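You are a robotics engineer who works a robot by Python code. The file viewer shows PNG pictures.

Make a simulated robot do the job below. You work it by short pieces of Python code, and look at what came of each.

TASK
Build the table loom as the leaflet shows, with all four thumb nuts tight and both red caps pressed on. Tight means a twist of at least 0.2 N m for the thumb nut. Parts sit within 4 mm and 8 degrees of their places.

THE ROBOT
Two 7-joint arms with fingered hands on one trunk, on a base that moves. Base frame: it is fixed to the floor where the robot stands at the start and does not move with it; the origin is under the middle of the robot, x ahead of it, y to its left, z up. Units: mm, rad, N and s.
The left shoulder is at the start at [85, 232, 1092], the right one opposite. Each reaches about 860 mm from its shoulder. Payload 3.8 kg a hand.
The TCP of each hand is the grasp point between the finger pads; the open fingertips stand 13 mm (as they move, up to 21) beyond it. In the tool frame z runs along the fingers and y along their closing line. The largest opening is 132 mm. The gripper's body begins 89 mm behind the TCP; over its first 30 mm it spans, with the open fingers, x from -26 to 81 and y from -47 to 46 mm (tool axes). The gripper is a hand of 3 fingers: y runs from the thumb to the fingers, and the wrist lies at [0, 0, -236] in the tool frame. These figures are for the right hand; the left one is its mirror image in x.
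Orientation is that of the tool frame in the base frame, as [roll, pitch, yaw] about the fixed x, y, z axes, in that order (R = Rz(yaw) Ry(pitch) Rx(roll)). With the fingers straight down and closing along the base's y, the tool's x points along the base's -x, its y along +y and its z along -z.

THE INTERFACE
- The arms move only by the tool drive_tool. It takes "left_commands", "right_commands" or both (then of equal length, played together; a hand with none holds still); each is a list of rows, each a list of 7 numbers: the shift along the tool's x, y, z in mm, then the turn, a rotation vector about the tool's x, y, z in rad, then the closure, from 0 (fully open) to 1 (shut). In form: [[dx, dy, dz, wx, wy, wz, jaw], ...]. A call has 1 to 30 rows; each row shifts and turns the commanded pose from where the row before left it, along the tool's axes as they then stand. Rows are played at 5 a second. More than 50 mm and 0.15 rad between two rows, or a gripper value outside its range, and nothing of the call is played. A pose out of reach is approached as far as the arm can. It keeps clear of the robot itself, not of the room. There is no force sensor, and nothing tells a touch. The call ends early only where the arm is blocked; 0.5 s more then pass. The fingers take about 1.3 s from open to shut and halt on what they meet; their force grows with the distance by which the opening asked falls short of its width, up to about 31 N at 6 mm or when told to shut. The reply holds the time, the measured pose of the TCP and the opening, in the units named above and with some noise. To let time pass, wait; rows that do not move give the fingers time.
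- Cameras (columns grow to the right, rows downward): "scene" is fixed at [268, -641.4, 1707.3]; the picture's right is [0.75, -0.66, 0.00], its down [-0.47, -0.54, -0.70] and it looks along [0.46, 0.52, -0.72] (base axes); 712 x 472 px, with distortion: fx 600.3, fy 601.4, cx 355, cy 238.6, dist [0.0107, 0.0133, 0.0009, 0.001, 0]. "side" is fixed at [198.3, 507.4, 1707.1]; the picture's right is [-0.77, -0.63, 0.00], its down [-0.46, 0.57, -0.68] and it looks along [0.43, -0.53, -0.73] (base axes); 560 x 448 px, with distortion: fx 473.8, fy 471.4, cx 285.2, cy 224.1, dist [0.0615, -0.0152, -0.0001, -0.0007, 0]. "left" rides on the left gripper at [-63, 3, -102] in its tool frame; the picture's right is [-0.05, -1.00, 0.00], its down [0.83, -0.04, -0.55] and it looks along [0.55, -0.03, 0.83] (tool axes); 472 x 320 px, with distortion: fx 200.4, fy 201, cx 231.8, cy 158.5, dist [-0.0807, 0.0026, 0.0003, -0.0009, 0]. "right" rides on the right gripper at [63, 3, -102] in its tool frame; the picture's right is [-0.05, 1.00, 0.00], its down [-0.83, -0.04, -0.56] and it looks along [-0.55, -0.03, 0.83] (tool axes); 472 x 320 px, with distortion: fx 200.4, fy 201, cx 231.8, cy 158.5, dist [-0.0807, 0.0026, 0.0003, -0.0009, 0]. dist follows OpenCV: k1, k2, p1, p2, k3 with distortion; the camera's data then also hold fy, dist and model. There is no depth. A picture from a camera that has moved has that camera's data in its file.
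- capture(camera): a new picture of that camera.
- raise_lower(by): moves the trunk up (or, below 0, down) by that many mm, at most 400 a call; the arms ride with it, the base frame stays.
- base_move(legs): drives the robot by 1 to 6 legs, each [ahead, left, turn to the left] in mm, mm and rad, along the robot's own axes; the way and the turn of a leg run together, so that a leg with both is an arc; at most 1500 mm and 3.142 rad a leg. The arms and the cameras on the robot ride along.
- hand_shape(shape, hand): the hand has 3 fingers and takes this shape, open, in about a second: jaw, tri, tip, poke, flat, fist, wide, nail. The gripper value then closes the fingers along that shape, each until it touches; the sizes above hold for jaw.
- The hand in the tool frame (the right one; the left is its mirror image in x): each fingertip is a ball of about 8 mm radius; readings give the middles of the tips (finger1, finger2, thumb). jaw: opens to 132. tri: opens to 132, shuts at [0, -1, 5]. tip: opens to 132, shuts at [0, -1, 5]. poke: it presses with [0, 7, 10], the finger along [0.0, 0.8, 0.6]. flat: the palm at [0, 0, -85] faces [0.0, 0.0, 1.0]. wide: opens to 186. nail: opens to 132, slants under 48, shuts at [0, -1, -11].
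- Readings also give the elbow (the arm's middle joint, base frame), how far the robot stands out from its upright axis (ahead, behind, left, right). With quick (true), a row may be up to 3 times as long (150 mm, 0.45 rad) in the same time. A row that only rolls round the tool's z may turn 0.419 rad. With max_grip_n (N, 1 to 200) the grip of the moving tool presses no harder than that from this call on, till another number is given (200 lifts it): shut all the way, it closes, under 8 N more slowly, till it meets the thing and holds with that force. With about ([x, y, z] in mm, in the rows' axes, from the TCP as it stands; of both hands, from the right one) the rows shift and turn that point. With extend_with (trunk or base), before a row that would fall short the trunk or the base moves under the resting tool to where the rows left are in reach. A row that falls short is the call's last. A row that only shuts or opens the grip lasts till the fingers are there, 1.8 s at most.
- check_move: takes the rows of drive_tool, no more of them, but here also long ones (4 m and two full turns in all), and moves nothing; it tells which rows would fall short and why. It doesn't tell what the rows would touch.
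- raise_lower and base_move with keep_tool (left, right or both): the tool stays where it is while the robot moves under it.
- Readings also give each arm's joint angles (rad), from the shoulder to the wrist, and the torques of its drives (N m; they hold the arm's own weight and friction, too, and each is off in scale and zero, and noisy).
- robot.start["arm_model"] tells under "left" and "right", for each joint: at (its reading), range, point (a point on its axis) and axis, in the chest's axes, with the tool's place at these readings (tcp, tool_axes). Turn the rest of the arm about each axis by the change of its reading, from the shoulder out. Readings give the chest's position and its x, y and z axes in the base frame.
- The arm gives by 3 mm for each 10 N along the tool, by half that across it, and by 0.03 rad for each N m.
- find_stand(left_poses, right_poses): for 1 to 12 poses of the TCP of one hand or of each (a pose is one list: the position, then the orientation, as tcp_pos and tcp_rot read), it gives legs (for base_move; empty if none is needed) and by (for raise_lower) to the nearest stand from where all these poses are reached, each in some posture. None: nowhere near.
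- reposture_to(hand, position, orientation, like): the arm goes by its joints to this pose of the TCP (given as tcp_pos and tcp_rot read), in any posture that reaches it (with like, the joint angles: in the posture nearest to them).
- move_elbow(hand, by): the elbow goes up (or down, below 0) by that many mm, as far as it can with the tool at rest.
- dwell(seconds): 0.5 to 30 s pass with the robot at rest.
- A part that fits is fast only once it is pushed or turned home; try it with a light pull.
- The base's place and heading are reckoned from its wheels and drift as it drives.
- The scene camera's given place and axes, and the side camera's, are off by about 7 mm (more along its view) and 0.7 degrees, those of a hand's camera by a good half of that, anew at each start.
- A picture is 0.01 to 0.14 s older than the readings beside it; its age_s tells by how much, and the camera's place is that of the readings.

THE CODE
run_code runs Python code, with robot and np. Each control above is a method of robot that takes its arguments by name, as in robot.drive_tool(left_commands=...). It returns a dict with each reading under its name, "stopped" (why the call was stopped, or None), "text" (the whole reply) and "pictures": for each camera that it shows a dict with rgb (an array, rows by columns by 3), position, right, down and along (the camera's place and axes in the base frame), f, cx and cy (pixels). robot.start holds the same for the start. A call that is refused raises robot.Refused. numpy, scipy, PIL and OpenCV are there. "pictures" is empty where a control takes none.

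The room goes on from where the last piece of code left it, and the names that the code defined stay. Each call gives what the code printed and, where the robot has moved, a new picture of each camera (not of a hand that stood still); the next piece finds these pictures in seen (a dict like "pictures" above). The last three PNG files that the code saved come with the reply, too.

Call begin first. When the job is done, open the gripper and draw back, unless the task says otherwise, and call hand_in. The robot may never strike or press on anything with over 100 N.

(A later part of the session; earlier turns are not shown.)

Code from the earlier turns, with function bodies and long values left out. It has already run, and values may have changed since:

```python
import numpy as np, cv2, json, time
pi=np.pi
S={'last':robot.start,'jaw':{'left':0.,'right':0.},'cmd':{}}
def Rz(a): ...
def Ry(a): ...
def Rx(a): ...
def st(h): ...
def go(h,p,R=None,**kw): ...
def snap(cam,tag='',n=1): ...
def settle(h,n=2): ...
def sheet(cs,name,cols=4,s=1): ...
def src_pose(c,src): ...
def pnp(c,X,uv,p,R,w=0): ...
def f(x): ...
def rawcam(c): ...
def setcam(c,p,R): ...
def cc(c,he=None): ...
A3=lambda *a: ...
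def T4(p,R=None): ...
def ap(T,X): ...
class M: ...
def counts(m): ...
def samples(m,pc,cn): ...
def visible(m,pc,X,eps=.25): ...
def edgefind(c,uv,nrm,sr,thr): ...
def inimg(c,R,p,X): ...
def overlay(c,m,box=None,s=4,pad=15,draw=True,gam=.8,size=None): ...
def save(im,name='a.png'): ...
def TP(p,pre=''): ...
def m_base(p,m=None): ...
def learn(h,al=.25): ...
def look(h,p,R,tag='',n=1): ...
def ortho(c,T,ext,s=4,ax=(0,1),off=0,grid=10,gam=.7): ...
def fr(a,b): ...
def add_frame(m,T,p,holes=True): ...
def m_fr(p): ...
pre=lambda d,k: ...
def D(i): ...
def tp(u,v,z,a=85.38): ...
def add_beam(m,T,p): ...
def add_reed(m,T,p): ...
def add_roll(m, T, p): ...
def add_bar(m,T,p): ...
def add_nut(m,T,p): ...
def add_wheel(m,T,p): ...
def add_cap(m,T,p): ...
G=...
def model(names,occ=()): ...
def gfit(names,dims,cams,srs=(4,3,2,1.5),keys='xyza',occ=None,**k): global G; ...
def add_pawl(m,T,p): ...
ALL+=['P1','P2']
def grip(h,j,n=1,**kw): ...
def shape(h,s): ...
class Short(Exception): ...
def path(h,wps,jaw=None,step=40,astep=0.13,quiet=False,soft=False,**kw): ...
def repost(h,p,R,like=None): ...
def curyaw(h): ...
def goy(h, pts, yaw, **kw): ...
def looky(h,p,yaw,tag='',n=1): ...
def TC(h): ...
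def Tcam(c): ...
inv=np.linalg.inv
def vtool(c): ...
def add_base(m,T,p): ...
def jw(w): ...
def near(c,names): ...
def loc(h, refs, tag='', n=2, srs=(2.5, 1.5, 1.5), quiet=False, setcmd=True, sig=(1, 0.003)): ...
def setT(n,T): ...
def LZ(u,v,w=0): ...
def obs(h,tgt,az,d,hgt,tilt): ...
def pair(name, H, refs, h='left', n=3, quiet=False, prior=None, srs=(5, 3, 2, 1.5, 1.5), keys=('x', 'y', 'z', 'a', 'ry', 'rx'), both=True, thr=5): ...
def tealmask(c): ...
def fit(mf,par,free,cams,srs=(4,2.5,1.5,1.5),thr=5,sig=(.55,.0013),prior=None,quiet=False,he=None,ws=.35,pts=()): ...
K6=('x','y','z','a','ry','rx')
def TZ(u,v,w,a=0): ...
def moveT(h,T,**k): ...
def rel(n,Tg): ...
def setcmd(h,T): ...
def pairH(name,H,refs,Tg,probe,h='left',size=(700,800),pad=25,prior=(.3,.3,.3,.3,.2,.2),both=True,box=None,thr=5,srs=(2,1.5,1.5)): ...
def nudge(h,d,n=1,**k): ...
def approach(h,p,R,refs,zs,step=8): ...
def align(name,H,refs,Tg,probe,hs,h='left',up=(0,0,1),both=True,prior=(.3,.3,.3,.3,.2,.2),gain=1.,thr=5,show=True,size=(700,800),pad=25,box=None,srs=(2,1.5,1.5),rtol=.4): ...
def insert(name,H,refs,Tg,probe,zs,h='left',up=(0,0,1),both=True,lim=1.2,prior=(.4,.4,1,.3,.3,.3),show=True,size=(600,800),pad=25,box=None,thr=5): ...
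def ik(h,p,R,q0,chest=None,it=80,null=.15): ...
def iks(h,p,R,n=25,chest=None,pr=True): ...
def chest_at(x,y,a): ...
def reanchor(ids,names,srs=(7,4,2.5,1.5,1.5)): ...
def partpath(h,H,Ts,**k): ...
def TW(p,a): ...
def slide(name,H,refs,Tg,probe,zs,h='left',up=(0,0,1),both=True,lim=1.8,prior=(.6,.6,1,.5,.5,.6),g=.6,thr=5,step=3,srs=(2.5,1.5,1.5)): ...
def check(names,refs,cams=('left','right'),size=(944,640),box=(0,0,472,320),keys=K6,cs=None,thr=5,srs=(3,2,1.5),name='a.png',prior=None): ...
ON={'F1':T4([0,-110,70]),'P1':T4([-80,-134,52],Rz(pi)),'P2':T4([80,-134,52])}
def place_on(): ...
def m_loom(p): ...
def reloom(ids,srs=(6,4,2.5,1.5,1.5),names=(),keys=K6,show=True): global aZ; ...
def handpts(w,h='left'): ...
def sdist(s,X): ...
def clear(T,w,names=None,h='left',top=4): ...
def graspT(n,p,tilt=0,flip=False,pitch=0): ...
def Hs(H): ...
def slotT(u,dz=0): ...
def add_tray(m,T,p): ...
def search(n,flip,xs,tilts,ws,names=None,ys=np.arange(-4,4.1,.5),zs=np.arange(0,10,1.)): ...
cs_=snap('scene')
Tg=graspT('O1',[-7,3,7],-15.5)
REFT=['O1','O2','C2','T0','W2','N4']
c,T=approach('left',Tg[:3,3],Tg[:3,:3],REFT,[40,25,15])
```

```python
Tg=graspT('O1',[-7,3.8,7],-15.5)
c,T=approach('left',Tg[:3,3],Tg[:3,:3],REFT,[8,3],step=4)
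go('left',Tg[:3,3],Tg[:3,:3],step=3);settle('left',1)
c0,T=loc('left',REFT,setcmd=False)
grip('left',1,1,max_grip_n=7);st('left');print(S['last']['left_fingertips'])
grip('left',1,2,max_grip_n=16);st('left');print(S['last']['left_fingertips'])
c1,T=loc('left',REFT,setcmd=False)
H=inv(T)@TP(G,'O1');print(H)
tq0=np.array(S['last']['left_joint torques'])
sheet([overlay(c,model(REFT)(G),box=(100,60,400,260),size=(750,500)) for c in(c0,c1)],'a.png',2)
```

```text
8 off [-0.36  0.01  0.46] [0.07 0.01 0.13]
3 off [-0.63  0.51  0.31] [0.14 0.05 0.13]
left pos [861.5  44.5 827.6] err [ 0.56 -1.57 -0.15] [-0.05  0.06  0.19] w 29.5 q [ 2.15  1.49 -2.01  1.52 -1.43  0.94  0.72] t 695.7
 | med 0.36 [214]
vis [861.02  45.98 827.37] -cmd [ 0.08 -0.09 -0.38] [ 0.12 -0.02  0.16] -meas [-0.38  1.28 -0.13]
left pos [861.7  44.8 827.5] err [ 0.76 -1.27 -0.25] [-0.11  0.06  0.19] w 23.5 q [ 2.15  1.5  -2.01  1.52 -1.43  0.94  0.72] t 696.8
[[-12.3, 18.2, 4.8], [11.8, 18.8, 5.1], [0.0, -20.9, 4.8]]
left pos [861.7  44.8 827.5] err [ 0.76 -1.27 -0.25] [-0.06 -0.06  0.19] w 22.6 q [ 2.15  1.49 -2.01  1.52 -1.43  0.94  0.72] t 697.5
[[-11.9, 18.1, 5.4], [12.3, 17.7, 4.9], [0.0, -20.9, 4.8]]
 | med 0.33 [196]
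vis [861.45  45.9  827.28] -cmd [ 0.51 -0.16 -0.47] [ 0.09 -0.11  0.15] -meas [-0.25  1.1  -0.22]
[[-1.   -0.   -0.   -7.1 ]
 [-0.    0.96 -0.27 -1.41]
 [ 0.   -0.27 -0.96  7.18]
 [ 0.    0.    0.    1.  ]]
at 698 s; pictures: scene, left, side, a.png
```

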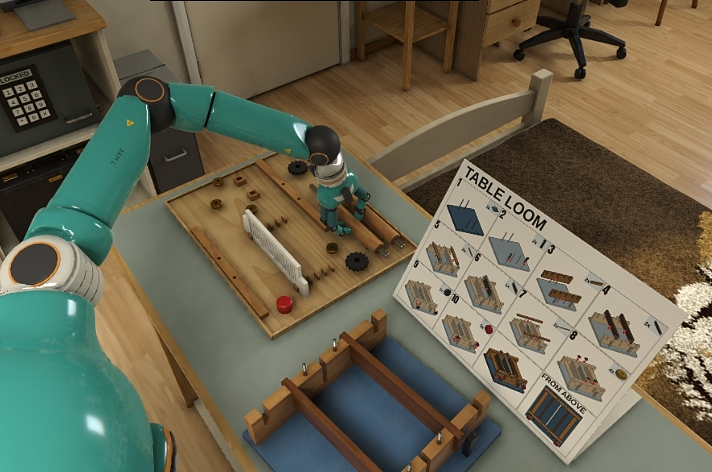

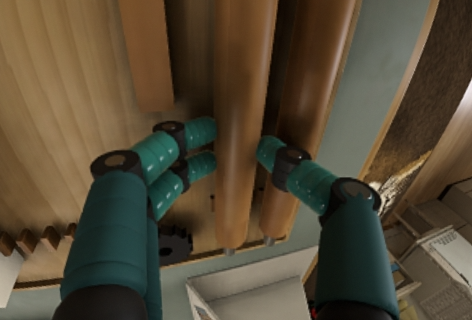

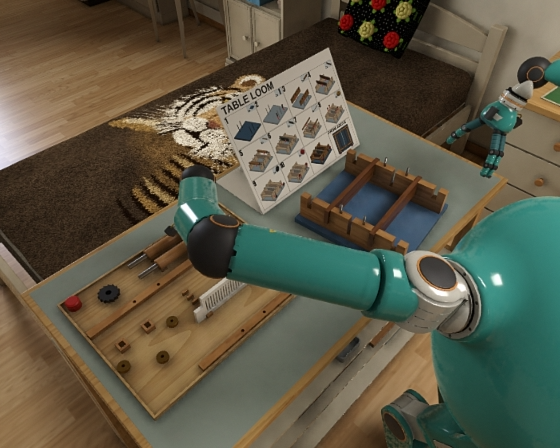

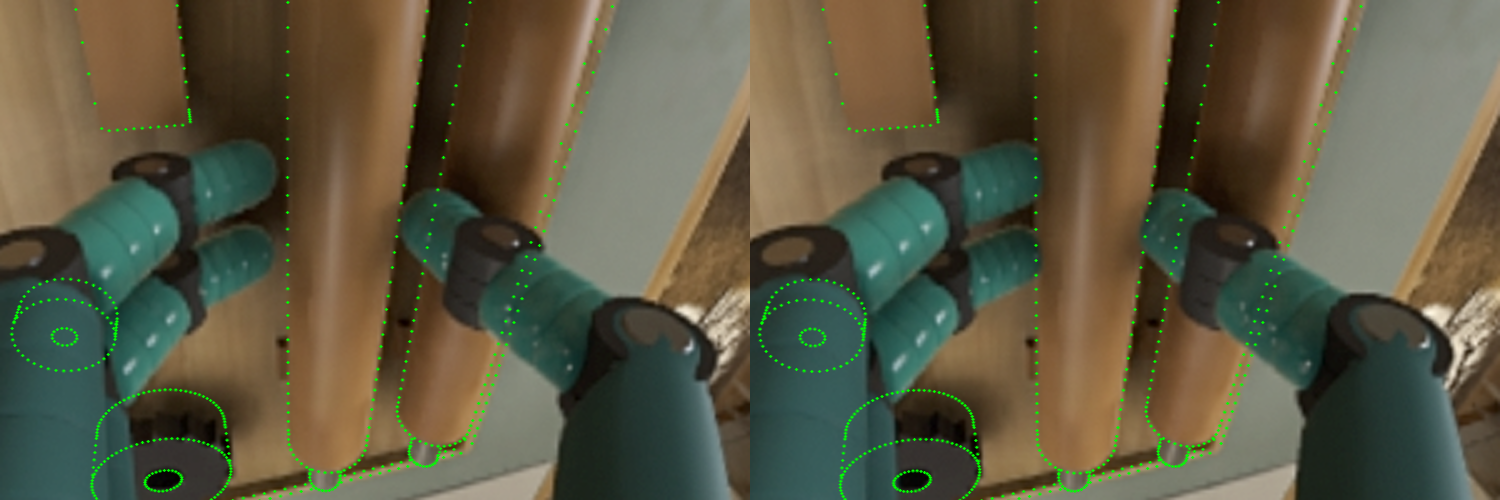

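```python
ALL.remove('O1')
nudge('left',[0,0,20],5);settle('left',1);st('left');print(S['last']['left_fingertips'],np.array(S['last']['left_joint torques'])-tq0)
REFT=['O2','C2','T0','W2']
cs,T,H2=pair('O1',H,REFT,both=False,prior=(1,1.5,2,2,4,.01))
print(H2,G['O1ry'],G['O1a'])
save(overlay(cs[0],model(['O1']+REFT)(G),box=(0,0,472,320),size=(1416,960)),'a.png')
```

```text
left pos [862.4  47.4 848.1] err [1.46 1.33 0.35] [-0.11  0.06  0.19] w 22.0 q [ 2.18  1.5  -2.01  1.52 -1.41  0.98  0.7 ] t 699.1
[[-11.9, 18.1, 5.4], [12.3, 17.7, 4.9], [0.9, -19.8, 4.0]] [ 0.63 -1.03  0.96 -0.96 -0.3  -0.34  0.07]
O1x=865.65(0.38) O1y=54.05(1.24) O1z=839.33(0.85) O1a=85.12(0.24) O1ry=0.57(0.51) O1rx=0.18(0.01) | med 0.31 [206]
[[-1.   -0.01 -0.01 -7.41]
 [-0.    0.96 -0.27 -1.28]
 [ 0.01 -0.27 -0.96  8.38]
 [ 0.    0.    0.    1.  ]] 0.566237915546272 85.11730121968539
at 699 s; pictures: scene, left, side, a.png
```

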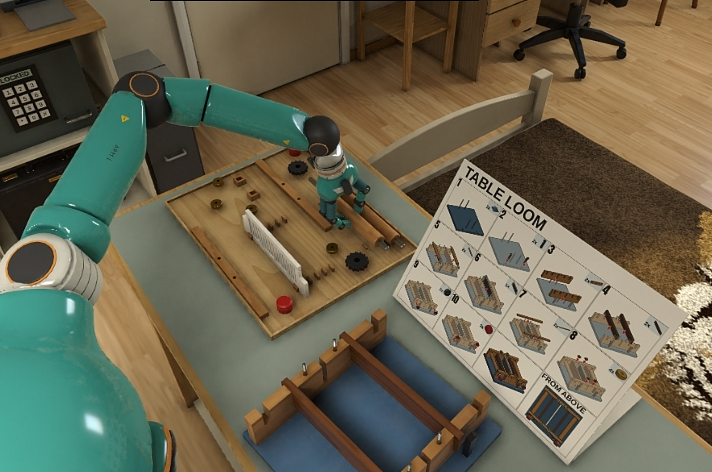

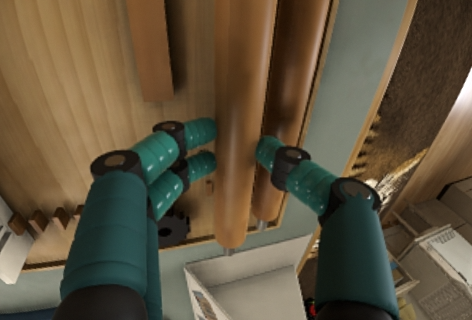

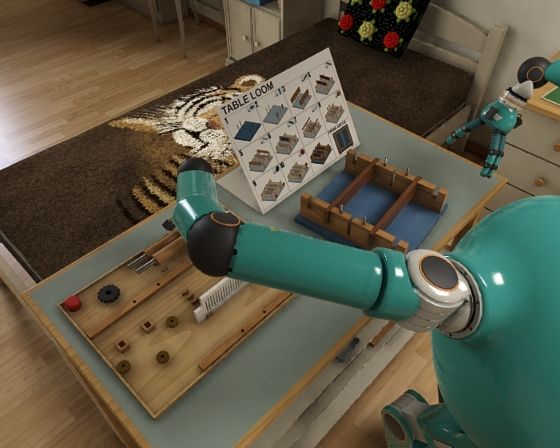

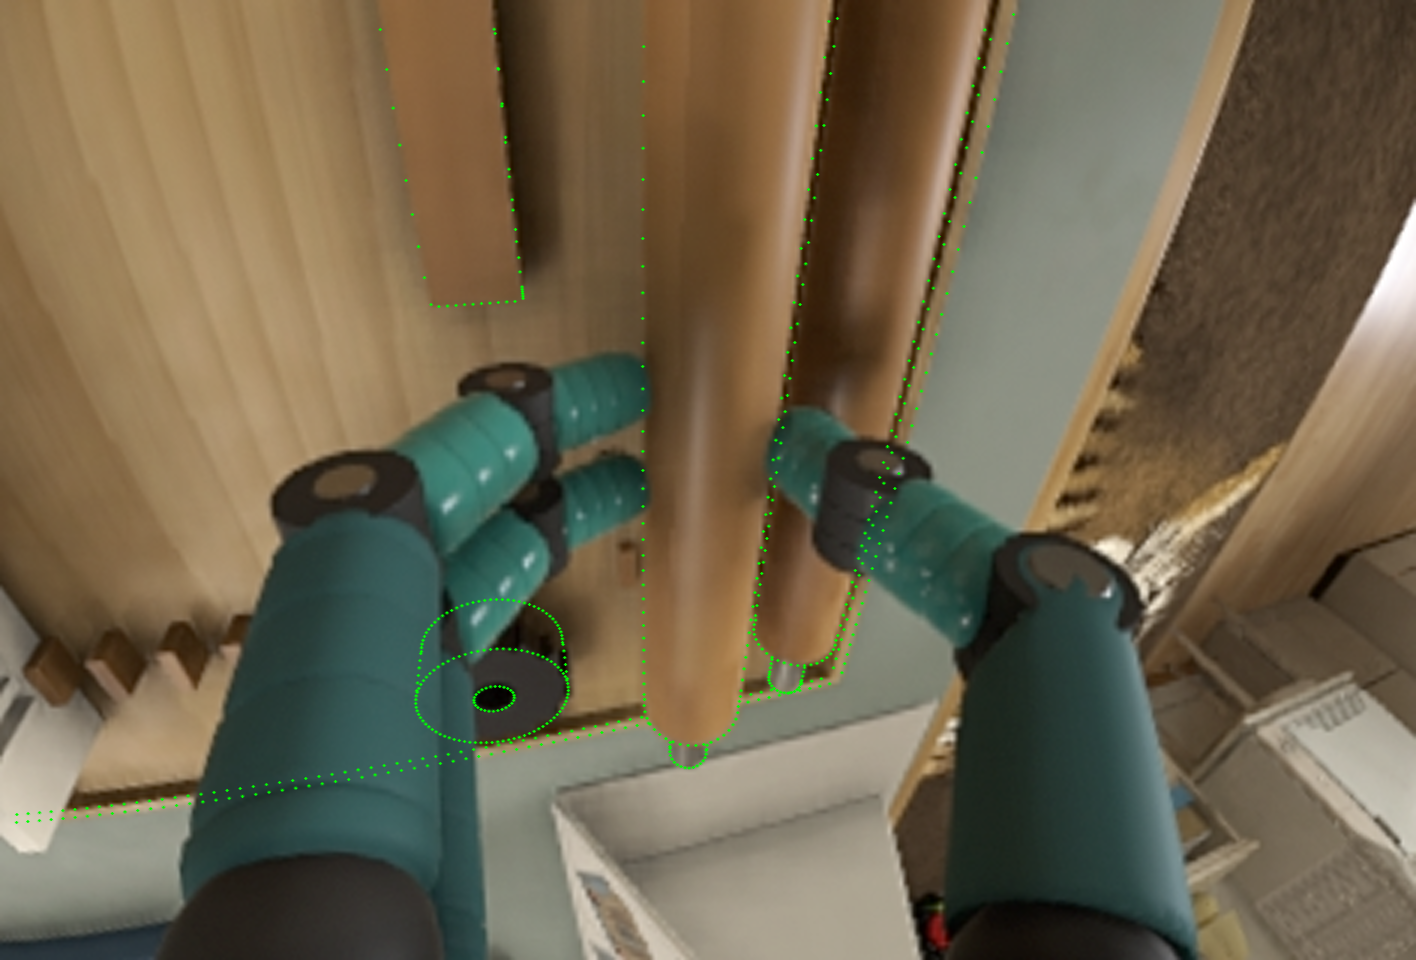

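```python
H=H2.copy()
# make the roller's own roll angle that of the tool
def unroll(H,phi=0):
    x=H[:3,0];z=np.array([0,0,-1.]);z=z-x*(x@z);z/=np.linalg.norm(z);o=H.copy();o[:3,:3]=np.c_[x,np.cross(z,x),z]@Rx(np.radians(phi));return o
Tg=slotT(118,-24)@T4([0,0,0],Rz(pi))
for phi in(-10,0,10,15):
    Hh=unroll(H,phi);print(phi,(Tg@inv(Hh))[:3,2],clear(Tg@inv(Hh),36,names=['F1','F2','B2','Z0','P2']))
nudge('left',[0,0,110],5)
H=unroll(H,5)
partpath('left',H,[TW([780,40,965],85)],step=25)
partpath('left',H,[TW([730,10,965],30),TW([710,-30,965],-30),TW([700,-80,965],-87.5)],step=25,astep=.1)
print(S['last']['left_fingertips'])
```

```text
-10 [ 0.17 -0.   -0.98] [(-5.5, 'B2', 'thumb'), (38.1, 'Z0', 'thumb'), (46.2, 'Z0', 'finger'), (49.8, 'floor', '')]
0 [ 0.   -0.01 -1.  ] [(2.2, 'B2', 'thumb'), (41.5, 'Z0', 'finger'), (42.6, 'Z0', 'thumb'), (53.2, 'floor', '')]
10 [-0.17 -0.02 -0.98] [(9.5, 'B2', 'thumb'), (36.7, 'Z0', 'finger'), (47.0, 'Z0', 'thumb'), (48.4, 'floor', '')]
15 [-0.26 -0.02 -0.97] [(12.5, 'B2', 'thumb'), (34.3, 'Z0', 'finger'), (46.0, 'floor', ''), (49.1, 'Z0', 'thumb')]
left pos [779.8  33.3 972.4] err [ 2.43  0.59 -0.77] [-0.38 -0.16  0.14] w 21.4 q [ 2.49  1.61 -1.94  1.66 -1.27  1.47  0.74] t 701.8
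left pos [703.3 -70.4 973.8] err [1.65 2.03 0.63] [ 0.14 -0.15 -0.11] w 22.0 q [ 2.4   1.45 -1.75  1.76 -1.11  1.55 -1.99] t 709.0
[[-11.9, 18.1, 5.4], [12.3, 17.7, 4.9], [0.9, -19.8, 4.0]]
at 709 s; pictures: scene, left, side
```

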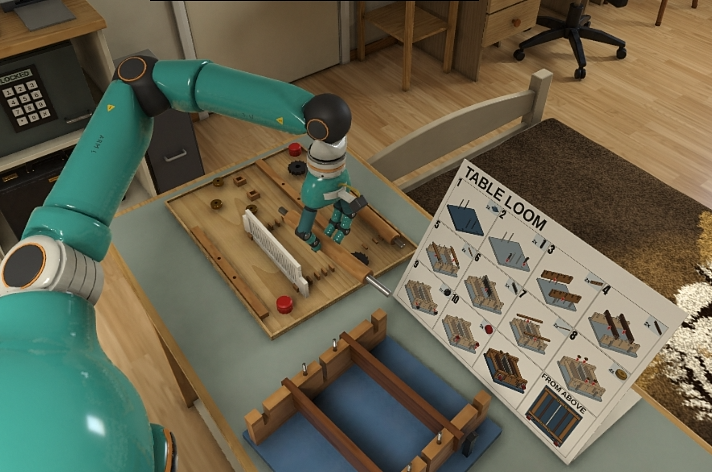

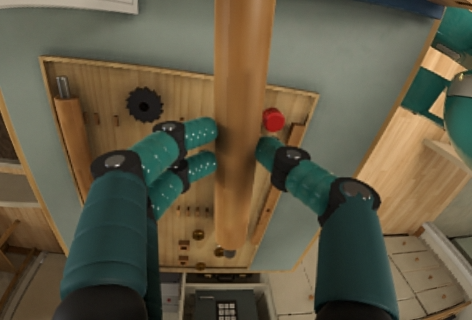

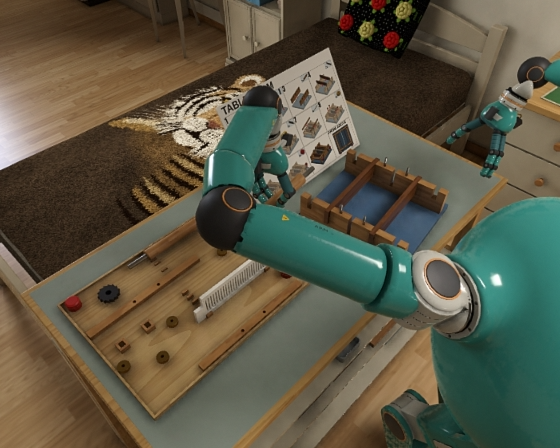

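```python
H=unroll(H,7)
Tg=slotT(118,-24)@T4([0,0,0],Rz(pi))
partpath('left',H,[T4([0,0,95])@Tg,T4([0,0,55])@Tg],step=25)
p,R=obs('right',LZ(118,-115,70),72,150,70,27);print(p)
go('right',p,R);settle('right',1)
REFZ=['Z0','F1','F2','B1','B2']
cs,T,H2=pair('O1',H,REFZ,prior=(2,2,2.5,2,3,.01))
print(inv(Tg)@TP(G,'O1'),H2)
sheet([overlay(c,model(['O1']+REFZ)(G),box=(0,0,472,320),size=(944,640)) for c in cs],'a.png',2)
```

```text
left pos [ 697.8 -305.3  929. ] err [0.2  1.69 0.61] [0.07 0.03 0.05] w 22.0 q [ 2.32  0.76 -1.71  1.25 -1.03  1.46 -1.84] t 711.8
[ 654.8  -571.31  959.  ]
right pos [ 656.9 -574.1  957.2] err [ 2.1  -2.79 -1.8 ] [ 0.2  -0.09  0.27] w 132.0 q [ 1.93  1.14 -1.26  1.14  2.1  -1.49 -2.74] t 713.6
O1x=697.01(0.14) O1y=-315.90(0.79) O1z=923.04(0.38) O1a=-87.22(0.10) O1ry=0.84(0.16) O1rx=0.00(0.01) | med 0.28 [343, 768]
[[ 1.   -0.    0.01  1.39]
 [ 0.    1.    0.    1.29]
 [-0.01  0.    1.   57.75]
 [ 0.    0.    0.    1.  ]] [[ -1.     0.    -0.03 -10.24]
 [  0.01   0.99  -0.12  -0.31]
 [  0.03  -0.12  -0.99   6.31]
 [  0.     0.     0.     1.  ]]
at 714 s; pictures: scene, right, left, side, a.png
```

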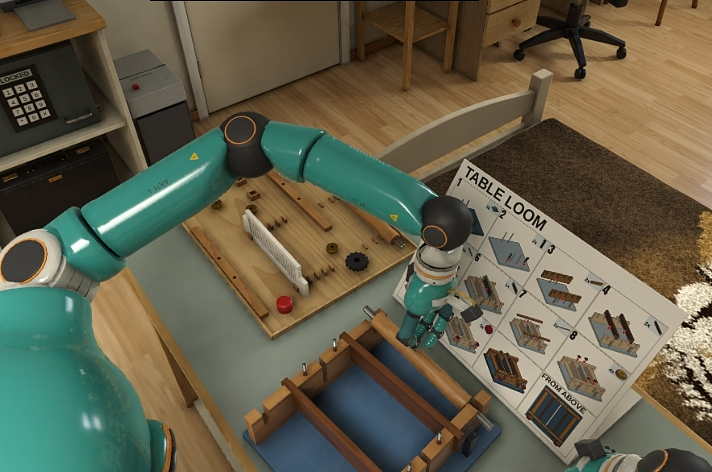

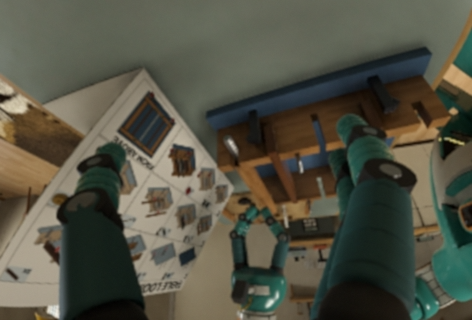

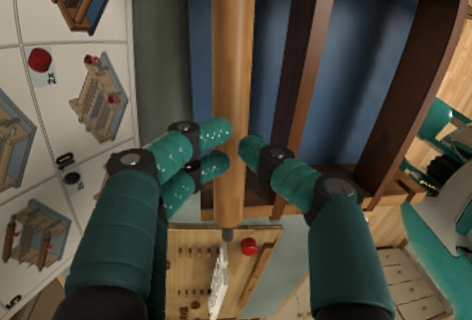

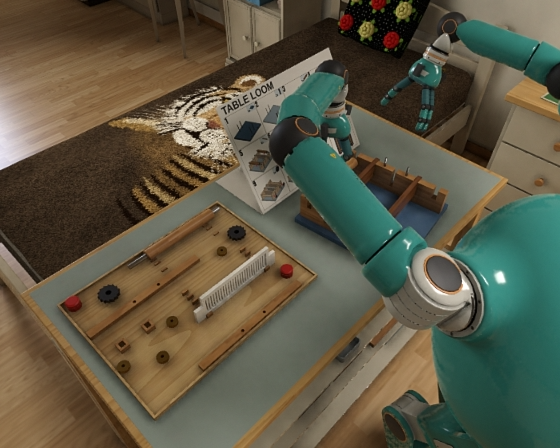

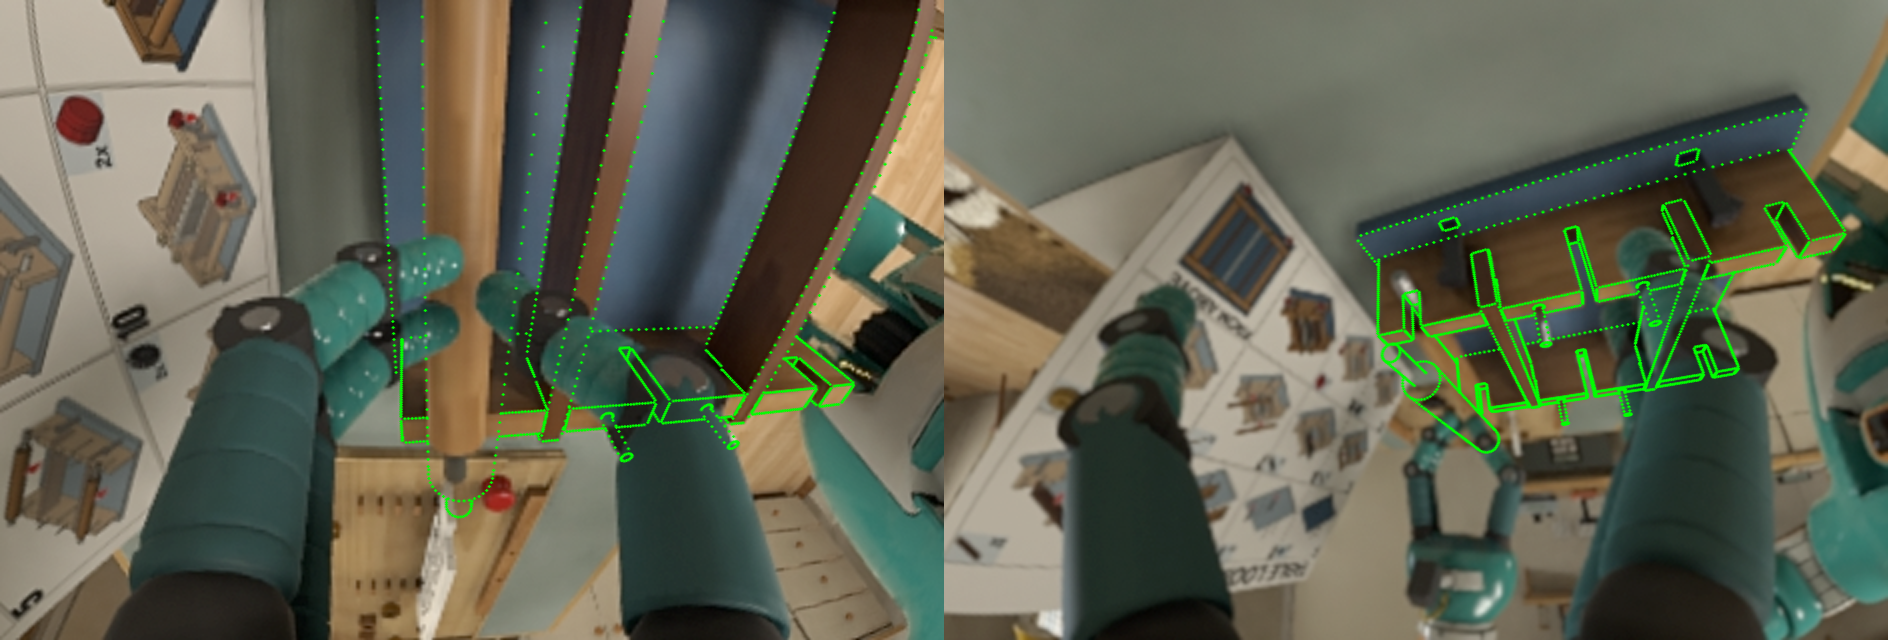

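```python
st('left');print(S['last']['left_fingertips'])
setT('O1',Tg)
cs=check(['O1'],REFZ,srs=(5,3,2,1.5),prior={'O1'+k:v for k,v in zip(K6,(3,5,5,3,3,.01))})
sheet([overlay(cs[0],model(['O1']+REFZ)(G),box=(170,140,310,260),size=(840,720),draw=False,gam=.6),overlay(cs[1],model(['O1']+REFZ)(G),box=(190,100,330,220),size=(840,720),draw=False,gam=.6)],'b.png',2)
```

```text
left pos [ 697.7 -305.7  929.1] err [0.1  1.29 0.71] [-0.16  0.01 -0.01] w 4.3 q [ 2.29  0.75 -1.72  1.24 -1.03  1.44 -1.85] t 714.3
[[-12.7, 10.2, 4.9], [12.2, 9.8, 4.6], [0.1, -11.2, 4.4]]
O1 on base [119.6   -5.03  58.3 ] [-92.65   2.5   -0.  ]
at 714 s; pictures: a.png, b.png
```

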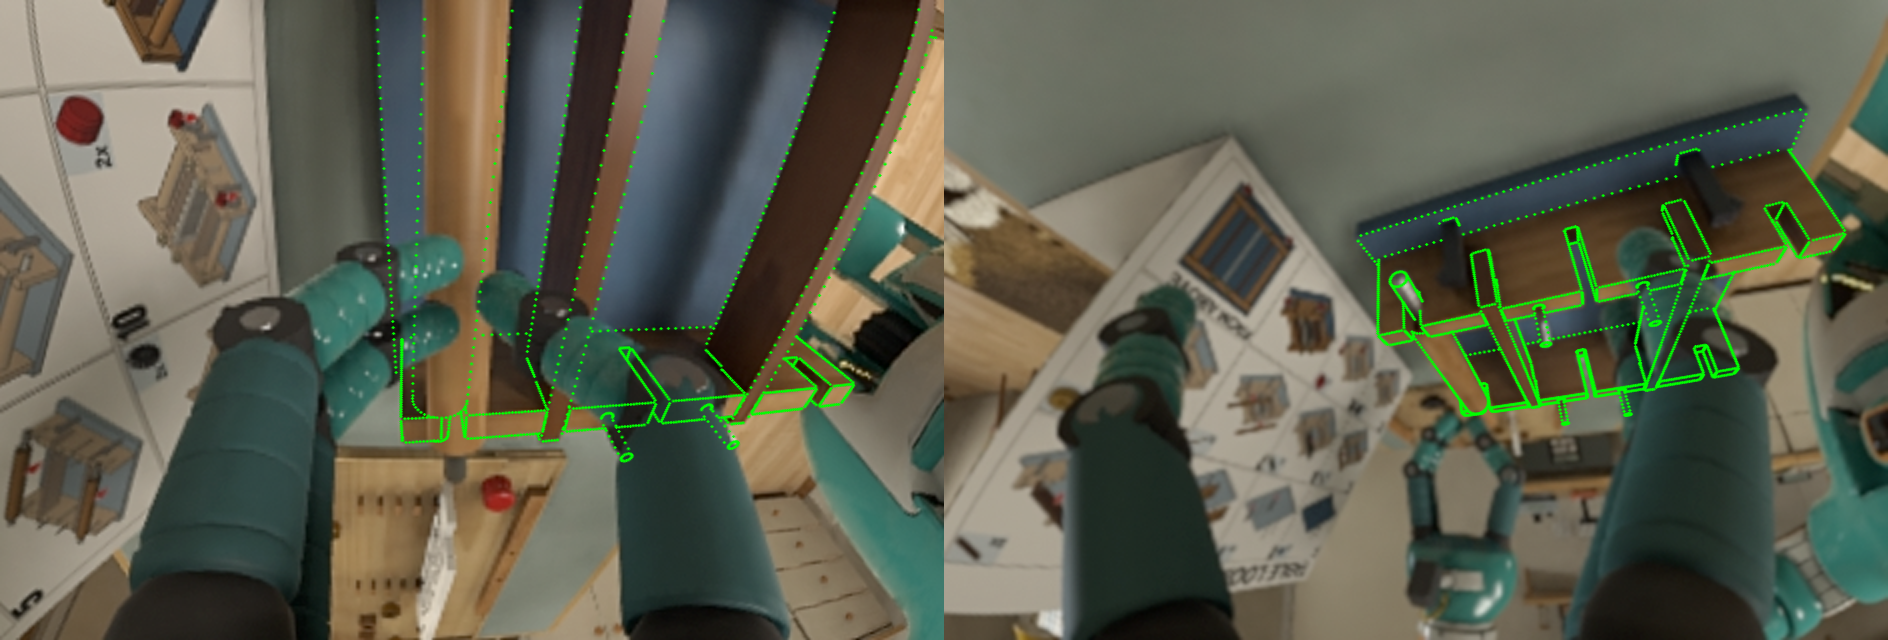

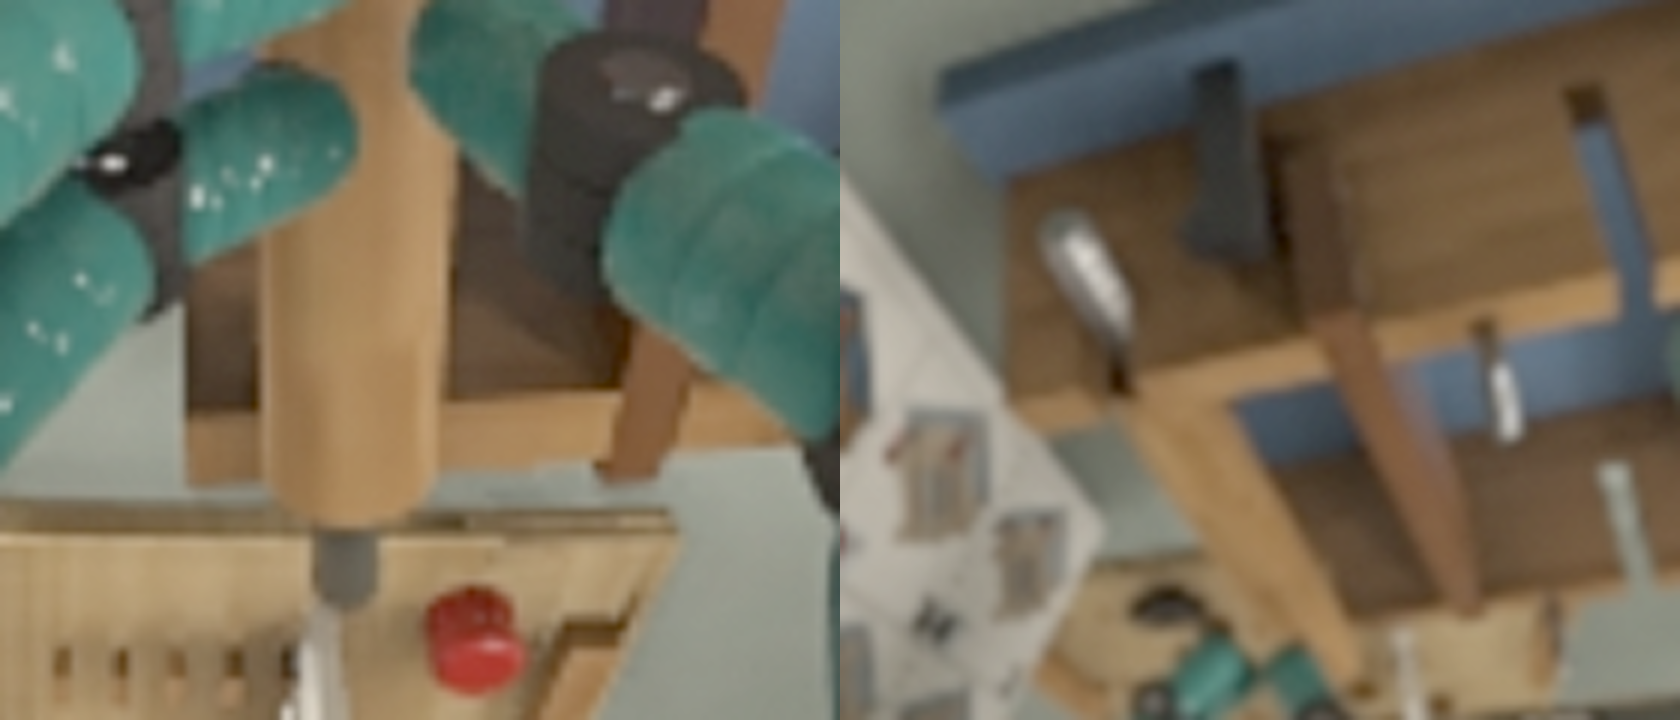

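```python
setT('O1',TZ(117.5,3,66,-90)@T4([0,0,0],Ry(np.radians(10.3))))
cs=check(['O1'],REFZ,cs=cs,srs=(6,4,3,2,1.5),prior={'O1'+k:v for k,v in zip(K6,(3,5,5,3,3,.01))})
E=inv(TP(G,'Z0'))@TP(G,'O1');print(ap(E,[[149.2,0,0],[99.7,0,0],[99.7,0,14.1],[-99.7,0,-14.1],[-125,0,0]]))
```

```text
O1 on base [117.41   2.88  66.16] [-90.06   8.97   0.  ]
[[ 117.27 -144.5    42.91]
 [ 117.32  -95.61   50.63]
 [ 117.32  -97.8    64.56]
 [ 117.51  103.56   67.77]
 [ 117.53  126.35   85.65]]
at 714 s; pictures: a.png
```

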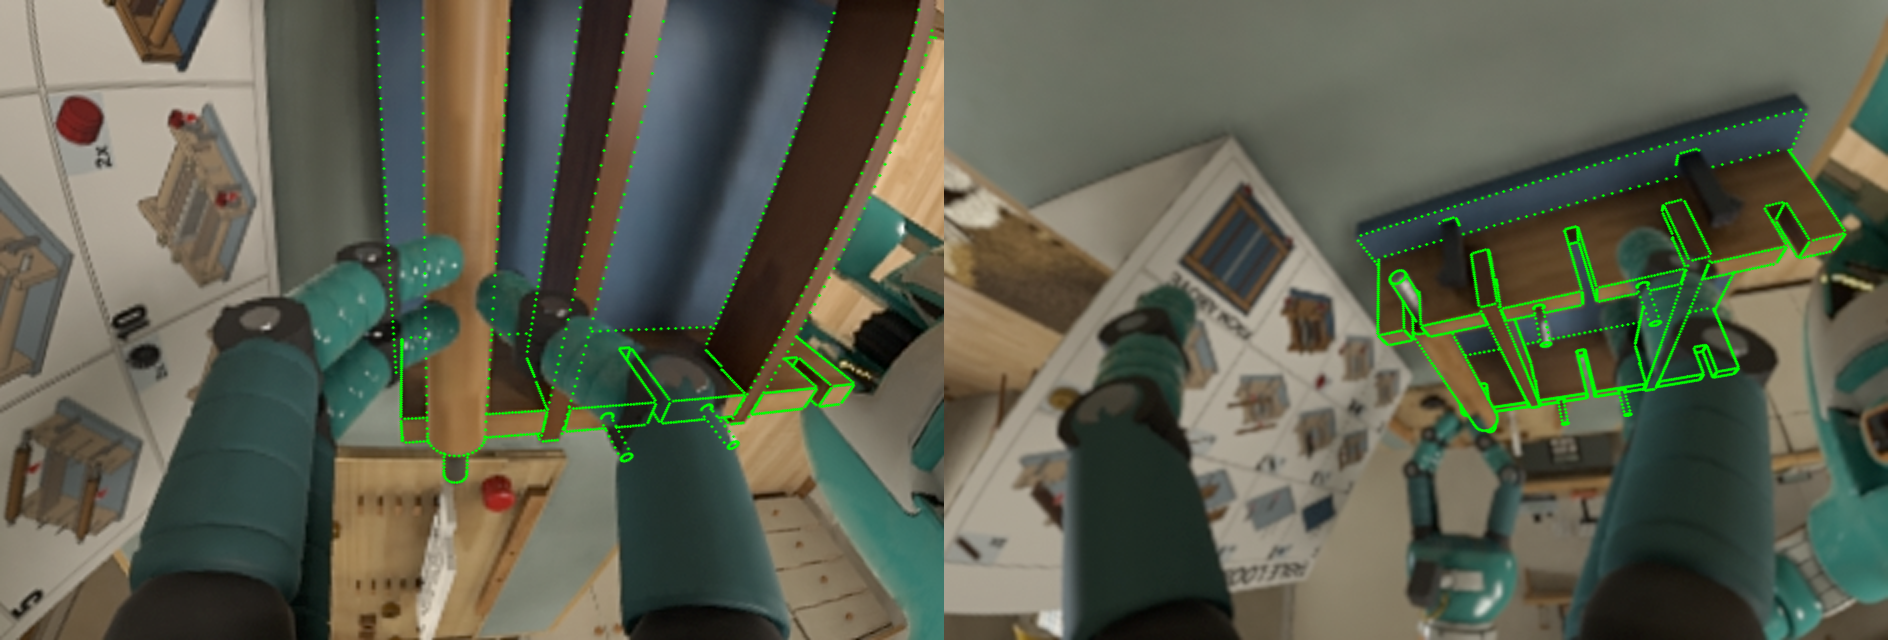

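```python
grip('left',jw(40),1)
def rollH(x,z,phi):  # roller in the tool frame: axis z mm beyond the TCP
    return unroll(T4([x,-1.3,z],np.diag([-1.,1,-1])),phi)
H=rollH(4,3.0,7)
Tt=TP(G,'O1')@inv(H);print(Tt[:3,3],clear(Tt,40,names=['F1','F2','B2','Z0','O1']))
ALL.append('O1')
c,T=approach('left',Tt[:3,3],Tt[:3,:3],REFZ+['O1'],[25,12,4],step=5)
go('left',Tt[:3,3],Tt[:3,:3],step=3);settle('left',1)
c0,T=loc('left',REFZ+['O1'],setcmd=False);print(inv(T)@TP(G,'O1'))
save(overlay(c0,model(['O1']+REFZ)(G),box=(0,0,472,320),size=(944,640)),'a.png')
```

```text
[ 697.32 -315.23  887.33] [(5.6, 'O1', 'thumb'), (7.3, 'O1', 'finger'), (11.2, 'B2', 'thumb'), (50.2, 'Z0', 'finger')]
25 off [-1.11  1.25  1.11] [0.07 0.06 0.04]
12 off [ 0.66  0.65 -0.66] [-0.01  0.04  0.05]
4 off [ 0.44 -0.57  0.38] [0.02 0.02 0.02]
left pos [ 699.8 -316.4  887.8] err [ 2.48 -1.17  0.47] [0.14 0.09 0.01] w 39.5 q [ 2.24  0.56 -1.77  1.03 -1.06  1.55 -1.88] t 719.6
 | med 0.19 [340]
vis [ 697.99 -315.12  887.03] -cmd [ 0.66  0.11 -0.3 ] [-0.01  0.06  0.08] -meas [-1.71  1.38 -0.77]
[[-1.   -0.   -0.    3.97]
 [-0.    0.99 -0.12 -1.99]
 [ 0.   -0.12 -0.99  2.78]
 [ 0.    0.    0.    1.  ]]
at 720 s; pictures: scene, left, side, a.png
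```

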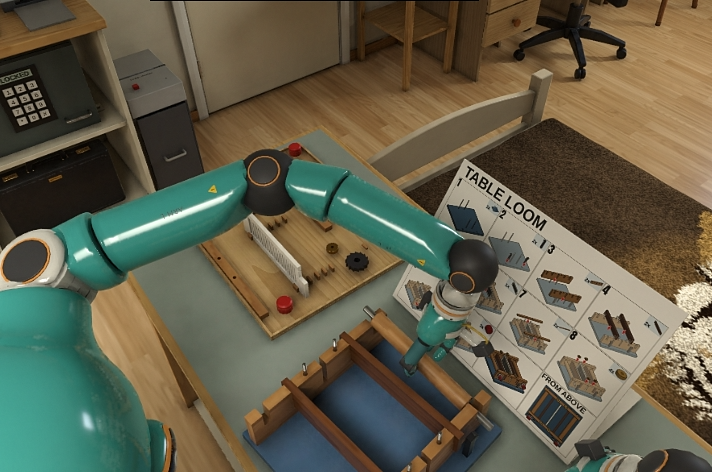

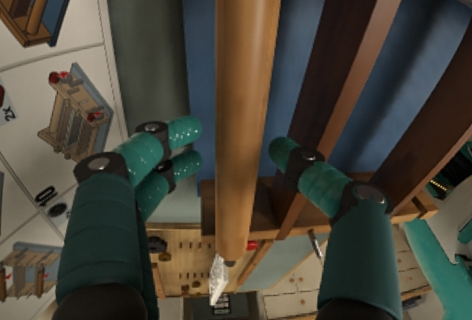

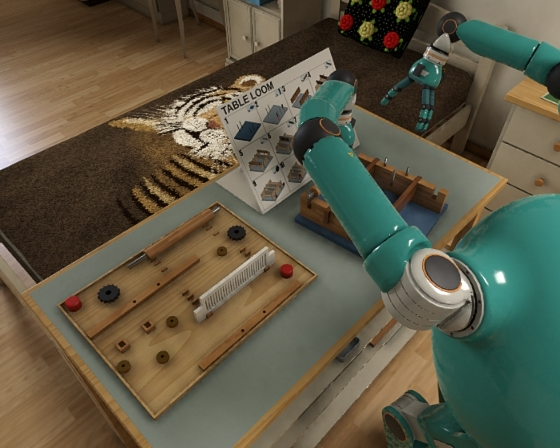

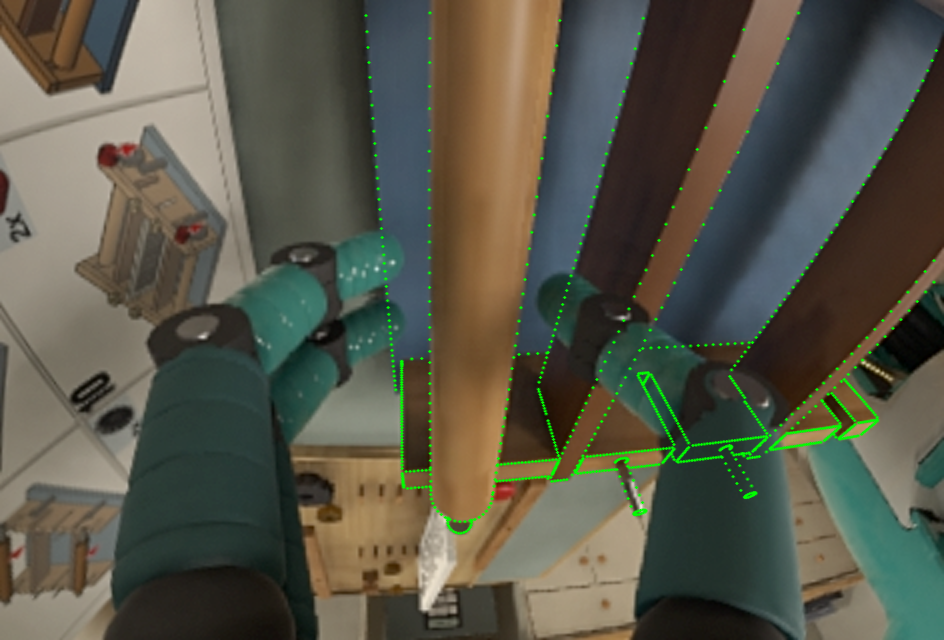

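```python
H=inv(T)@TP(G,'O1');ALL.remove('O1')
grip('left',1,1,max_grip_n=7);grip('left',1,1,max_grip_n=14);st('left')
T0_=TP(G,'O1')
Tg=slotT(118,-24)@T4([0,0,0],Rz(pi))
Tl=TZ(117.5,3,89,-90)
partpath('left',H,[T4([0,0,2])@T0_,Tl,T4([0,0,43])@Tg],step=5,astep=.04);settle('left',1)
cs,T,H2=pair('O1',H,REFZ,prior=(1,1,1.5,1.5,2,.01),n=2)
print(inv(Tg)@TP(G,'O1'),H2,S['last']['left_fingertips'])
sheet([overlay(c,model(['O1']+REFZ)(G),box=(100,60,380,300),size=(840,720)) for c in cs],'a.png',2)
```

```text
left pos [ 699.7 -316.5  887.6] err [ 2.38 -1.27  0.27] [0.08 0.08 0.01] w 22.7 q [ 2.24  0.56 -1.77  1.03 -1.06  1.55 -1.88] t 722.0
left pos [ 699.9 -318.1  910.8] err [ 1.75  0.33 -0.01] [-0.05  0.01 -0.15] w 22.7 q [ 2.25  0.69 -1.71  1.18 -1.06  1.44 -1.86] t 723.9
O1x=697.49(0.12) O1y=-315.98(0.58) O1z=909.33(0.26) O1a=-87.54(0.08) O1ry=-0.30(0.10) O1rx=0.08(0.01) | med 0.27 [382, 761]
[[ 1.    0.   -0.01  1.49]
 [-0.    1.   -0.    1.76]
 [ 0.01  0.    1.   44.04]
 [ 0.    0.    0.    1.  ]] [[-1.   -0.    0.01  3.7 ]
 [-0.    0.99 -0.12 -1.26]
 [-0.   -0.12 -0.99  1.74]
 [ 0.    0.    0.    1.  ]] [[-12.3, 18.3, 5.1], [11.9, 17.4, 4.3], [0.2, -20.9, 3.7]]
at 724 s; pictures: scene, left, side, a.png
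```

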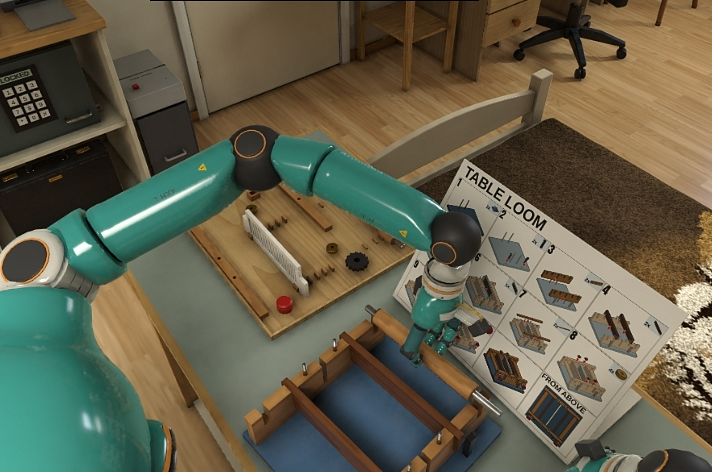

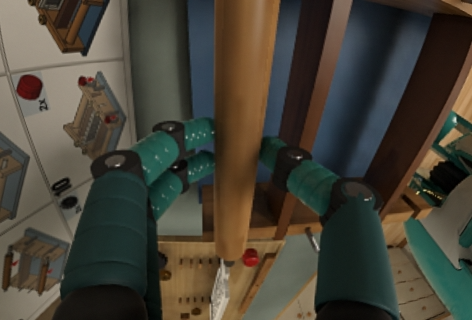

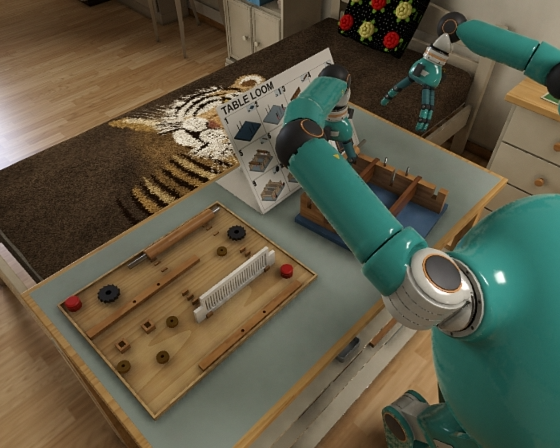

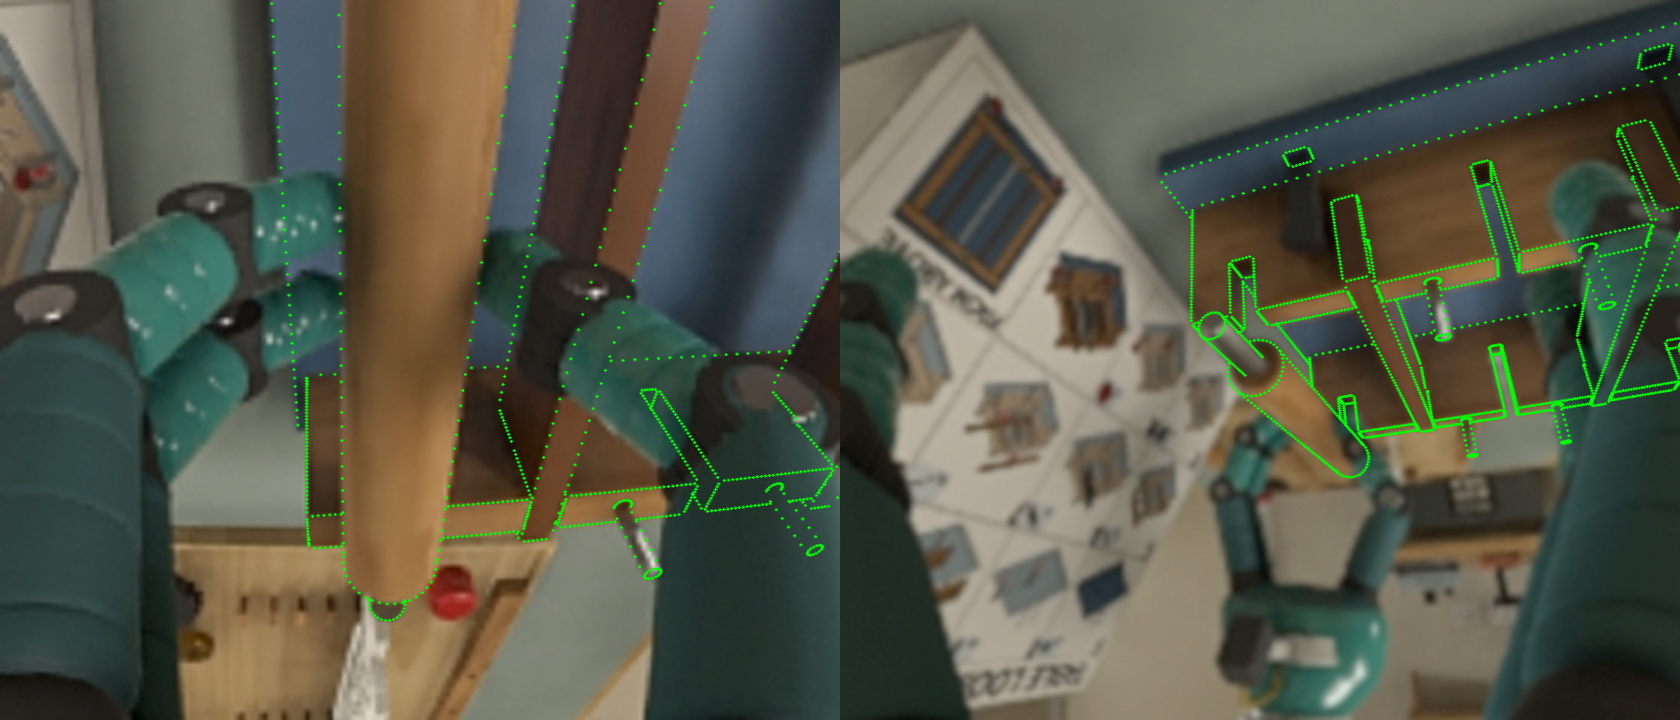

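```python
H=H2.copy();setcmd('left',T)
probe=[[110,0,0],[-110,0,0]]
cs,T,H_=slide('O1',H,REFZ,Tg,probe,[40.5,35,27,14,1],prior=(.8,.6,1.5,.6,.8,.01),lim=3,step=4)
print(S['last']['left_gripper_width'])
sheet([overlay(c,model(['O1']+REFZ)(G),box=(100,60,380,300),size=(840,720)) for c in cs],'a.png',2)
```

```text
40.5 err [[-0.1, -0.2, -0.0], [-0.1, 0.3, 0.2]] rot [-0.2  0.1 -0.1] slip [ 0.   0.  -0.1] tq [19.13, 5.25, 4.97] cam2 [ 621.5 -669.2 1020.6]
35 err [[-1.6, -0.8, -1.8], [-1.6, -0.4, 0.9]] rot [-0.3  0.7 -0.1] slip [ 0.  -0.   0.1] tq [19.07, 4.43, 4.86] cam2 [ 621.4 -669.3 1020.5]
27 err [[0.1, -1.0, -4.2], [0.2, 0.6, 1.9]] rot [-0.3  1.6 -0.4] slip [ 0.2 -0.   1.3] tq [19.04, 4.91, 4.8] cam2 [ 621.5 -669.2 1020.5]
14 err [[-0.6, -0.3, -2.4], [-0.6, -0.1, 1.3]] rot [-0.3  0.9 -0. ] slip [0.2 0.2 0.3] tq [19.01, 4.53, 4.85] cam2 [ 621.4 -669.3 1020.6]
1 err [[-0.3, -0.2, 0.2], [-0.3, -0.3, 0.5]] rot [-0.3  0.1  0. ] slip [-0.2  0.2 -0.1] tq [18.67, 5.49, 5.01] cam2 [ 621.3 -669.3 1020.5]
22.0
at 731 s; pictures: scene, left, side, a.png
```

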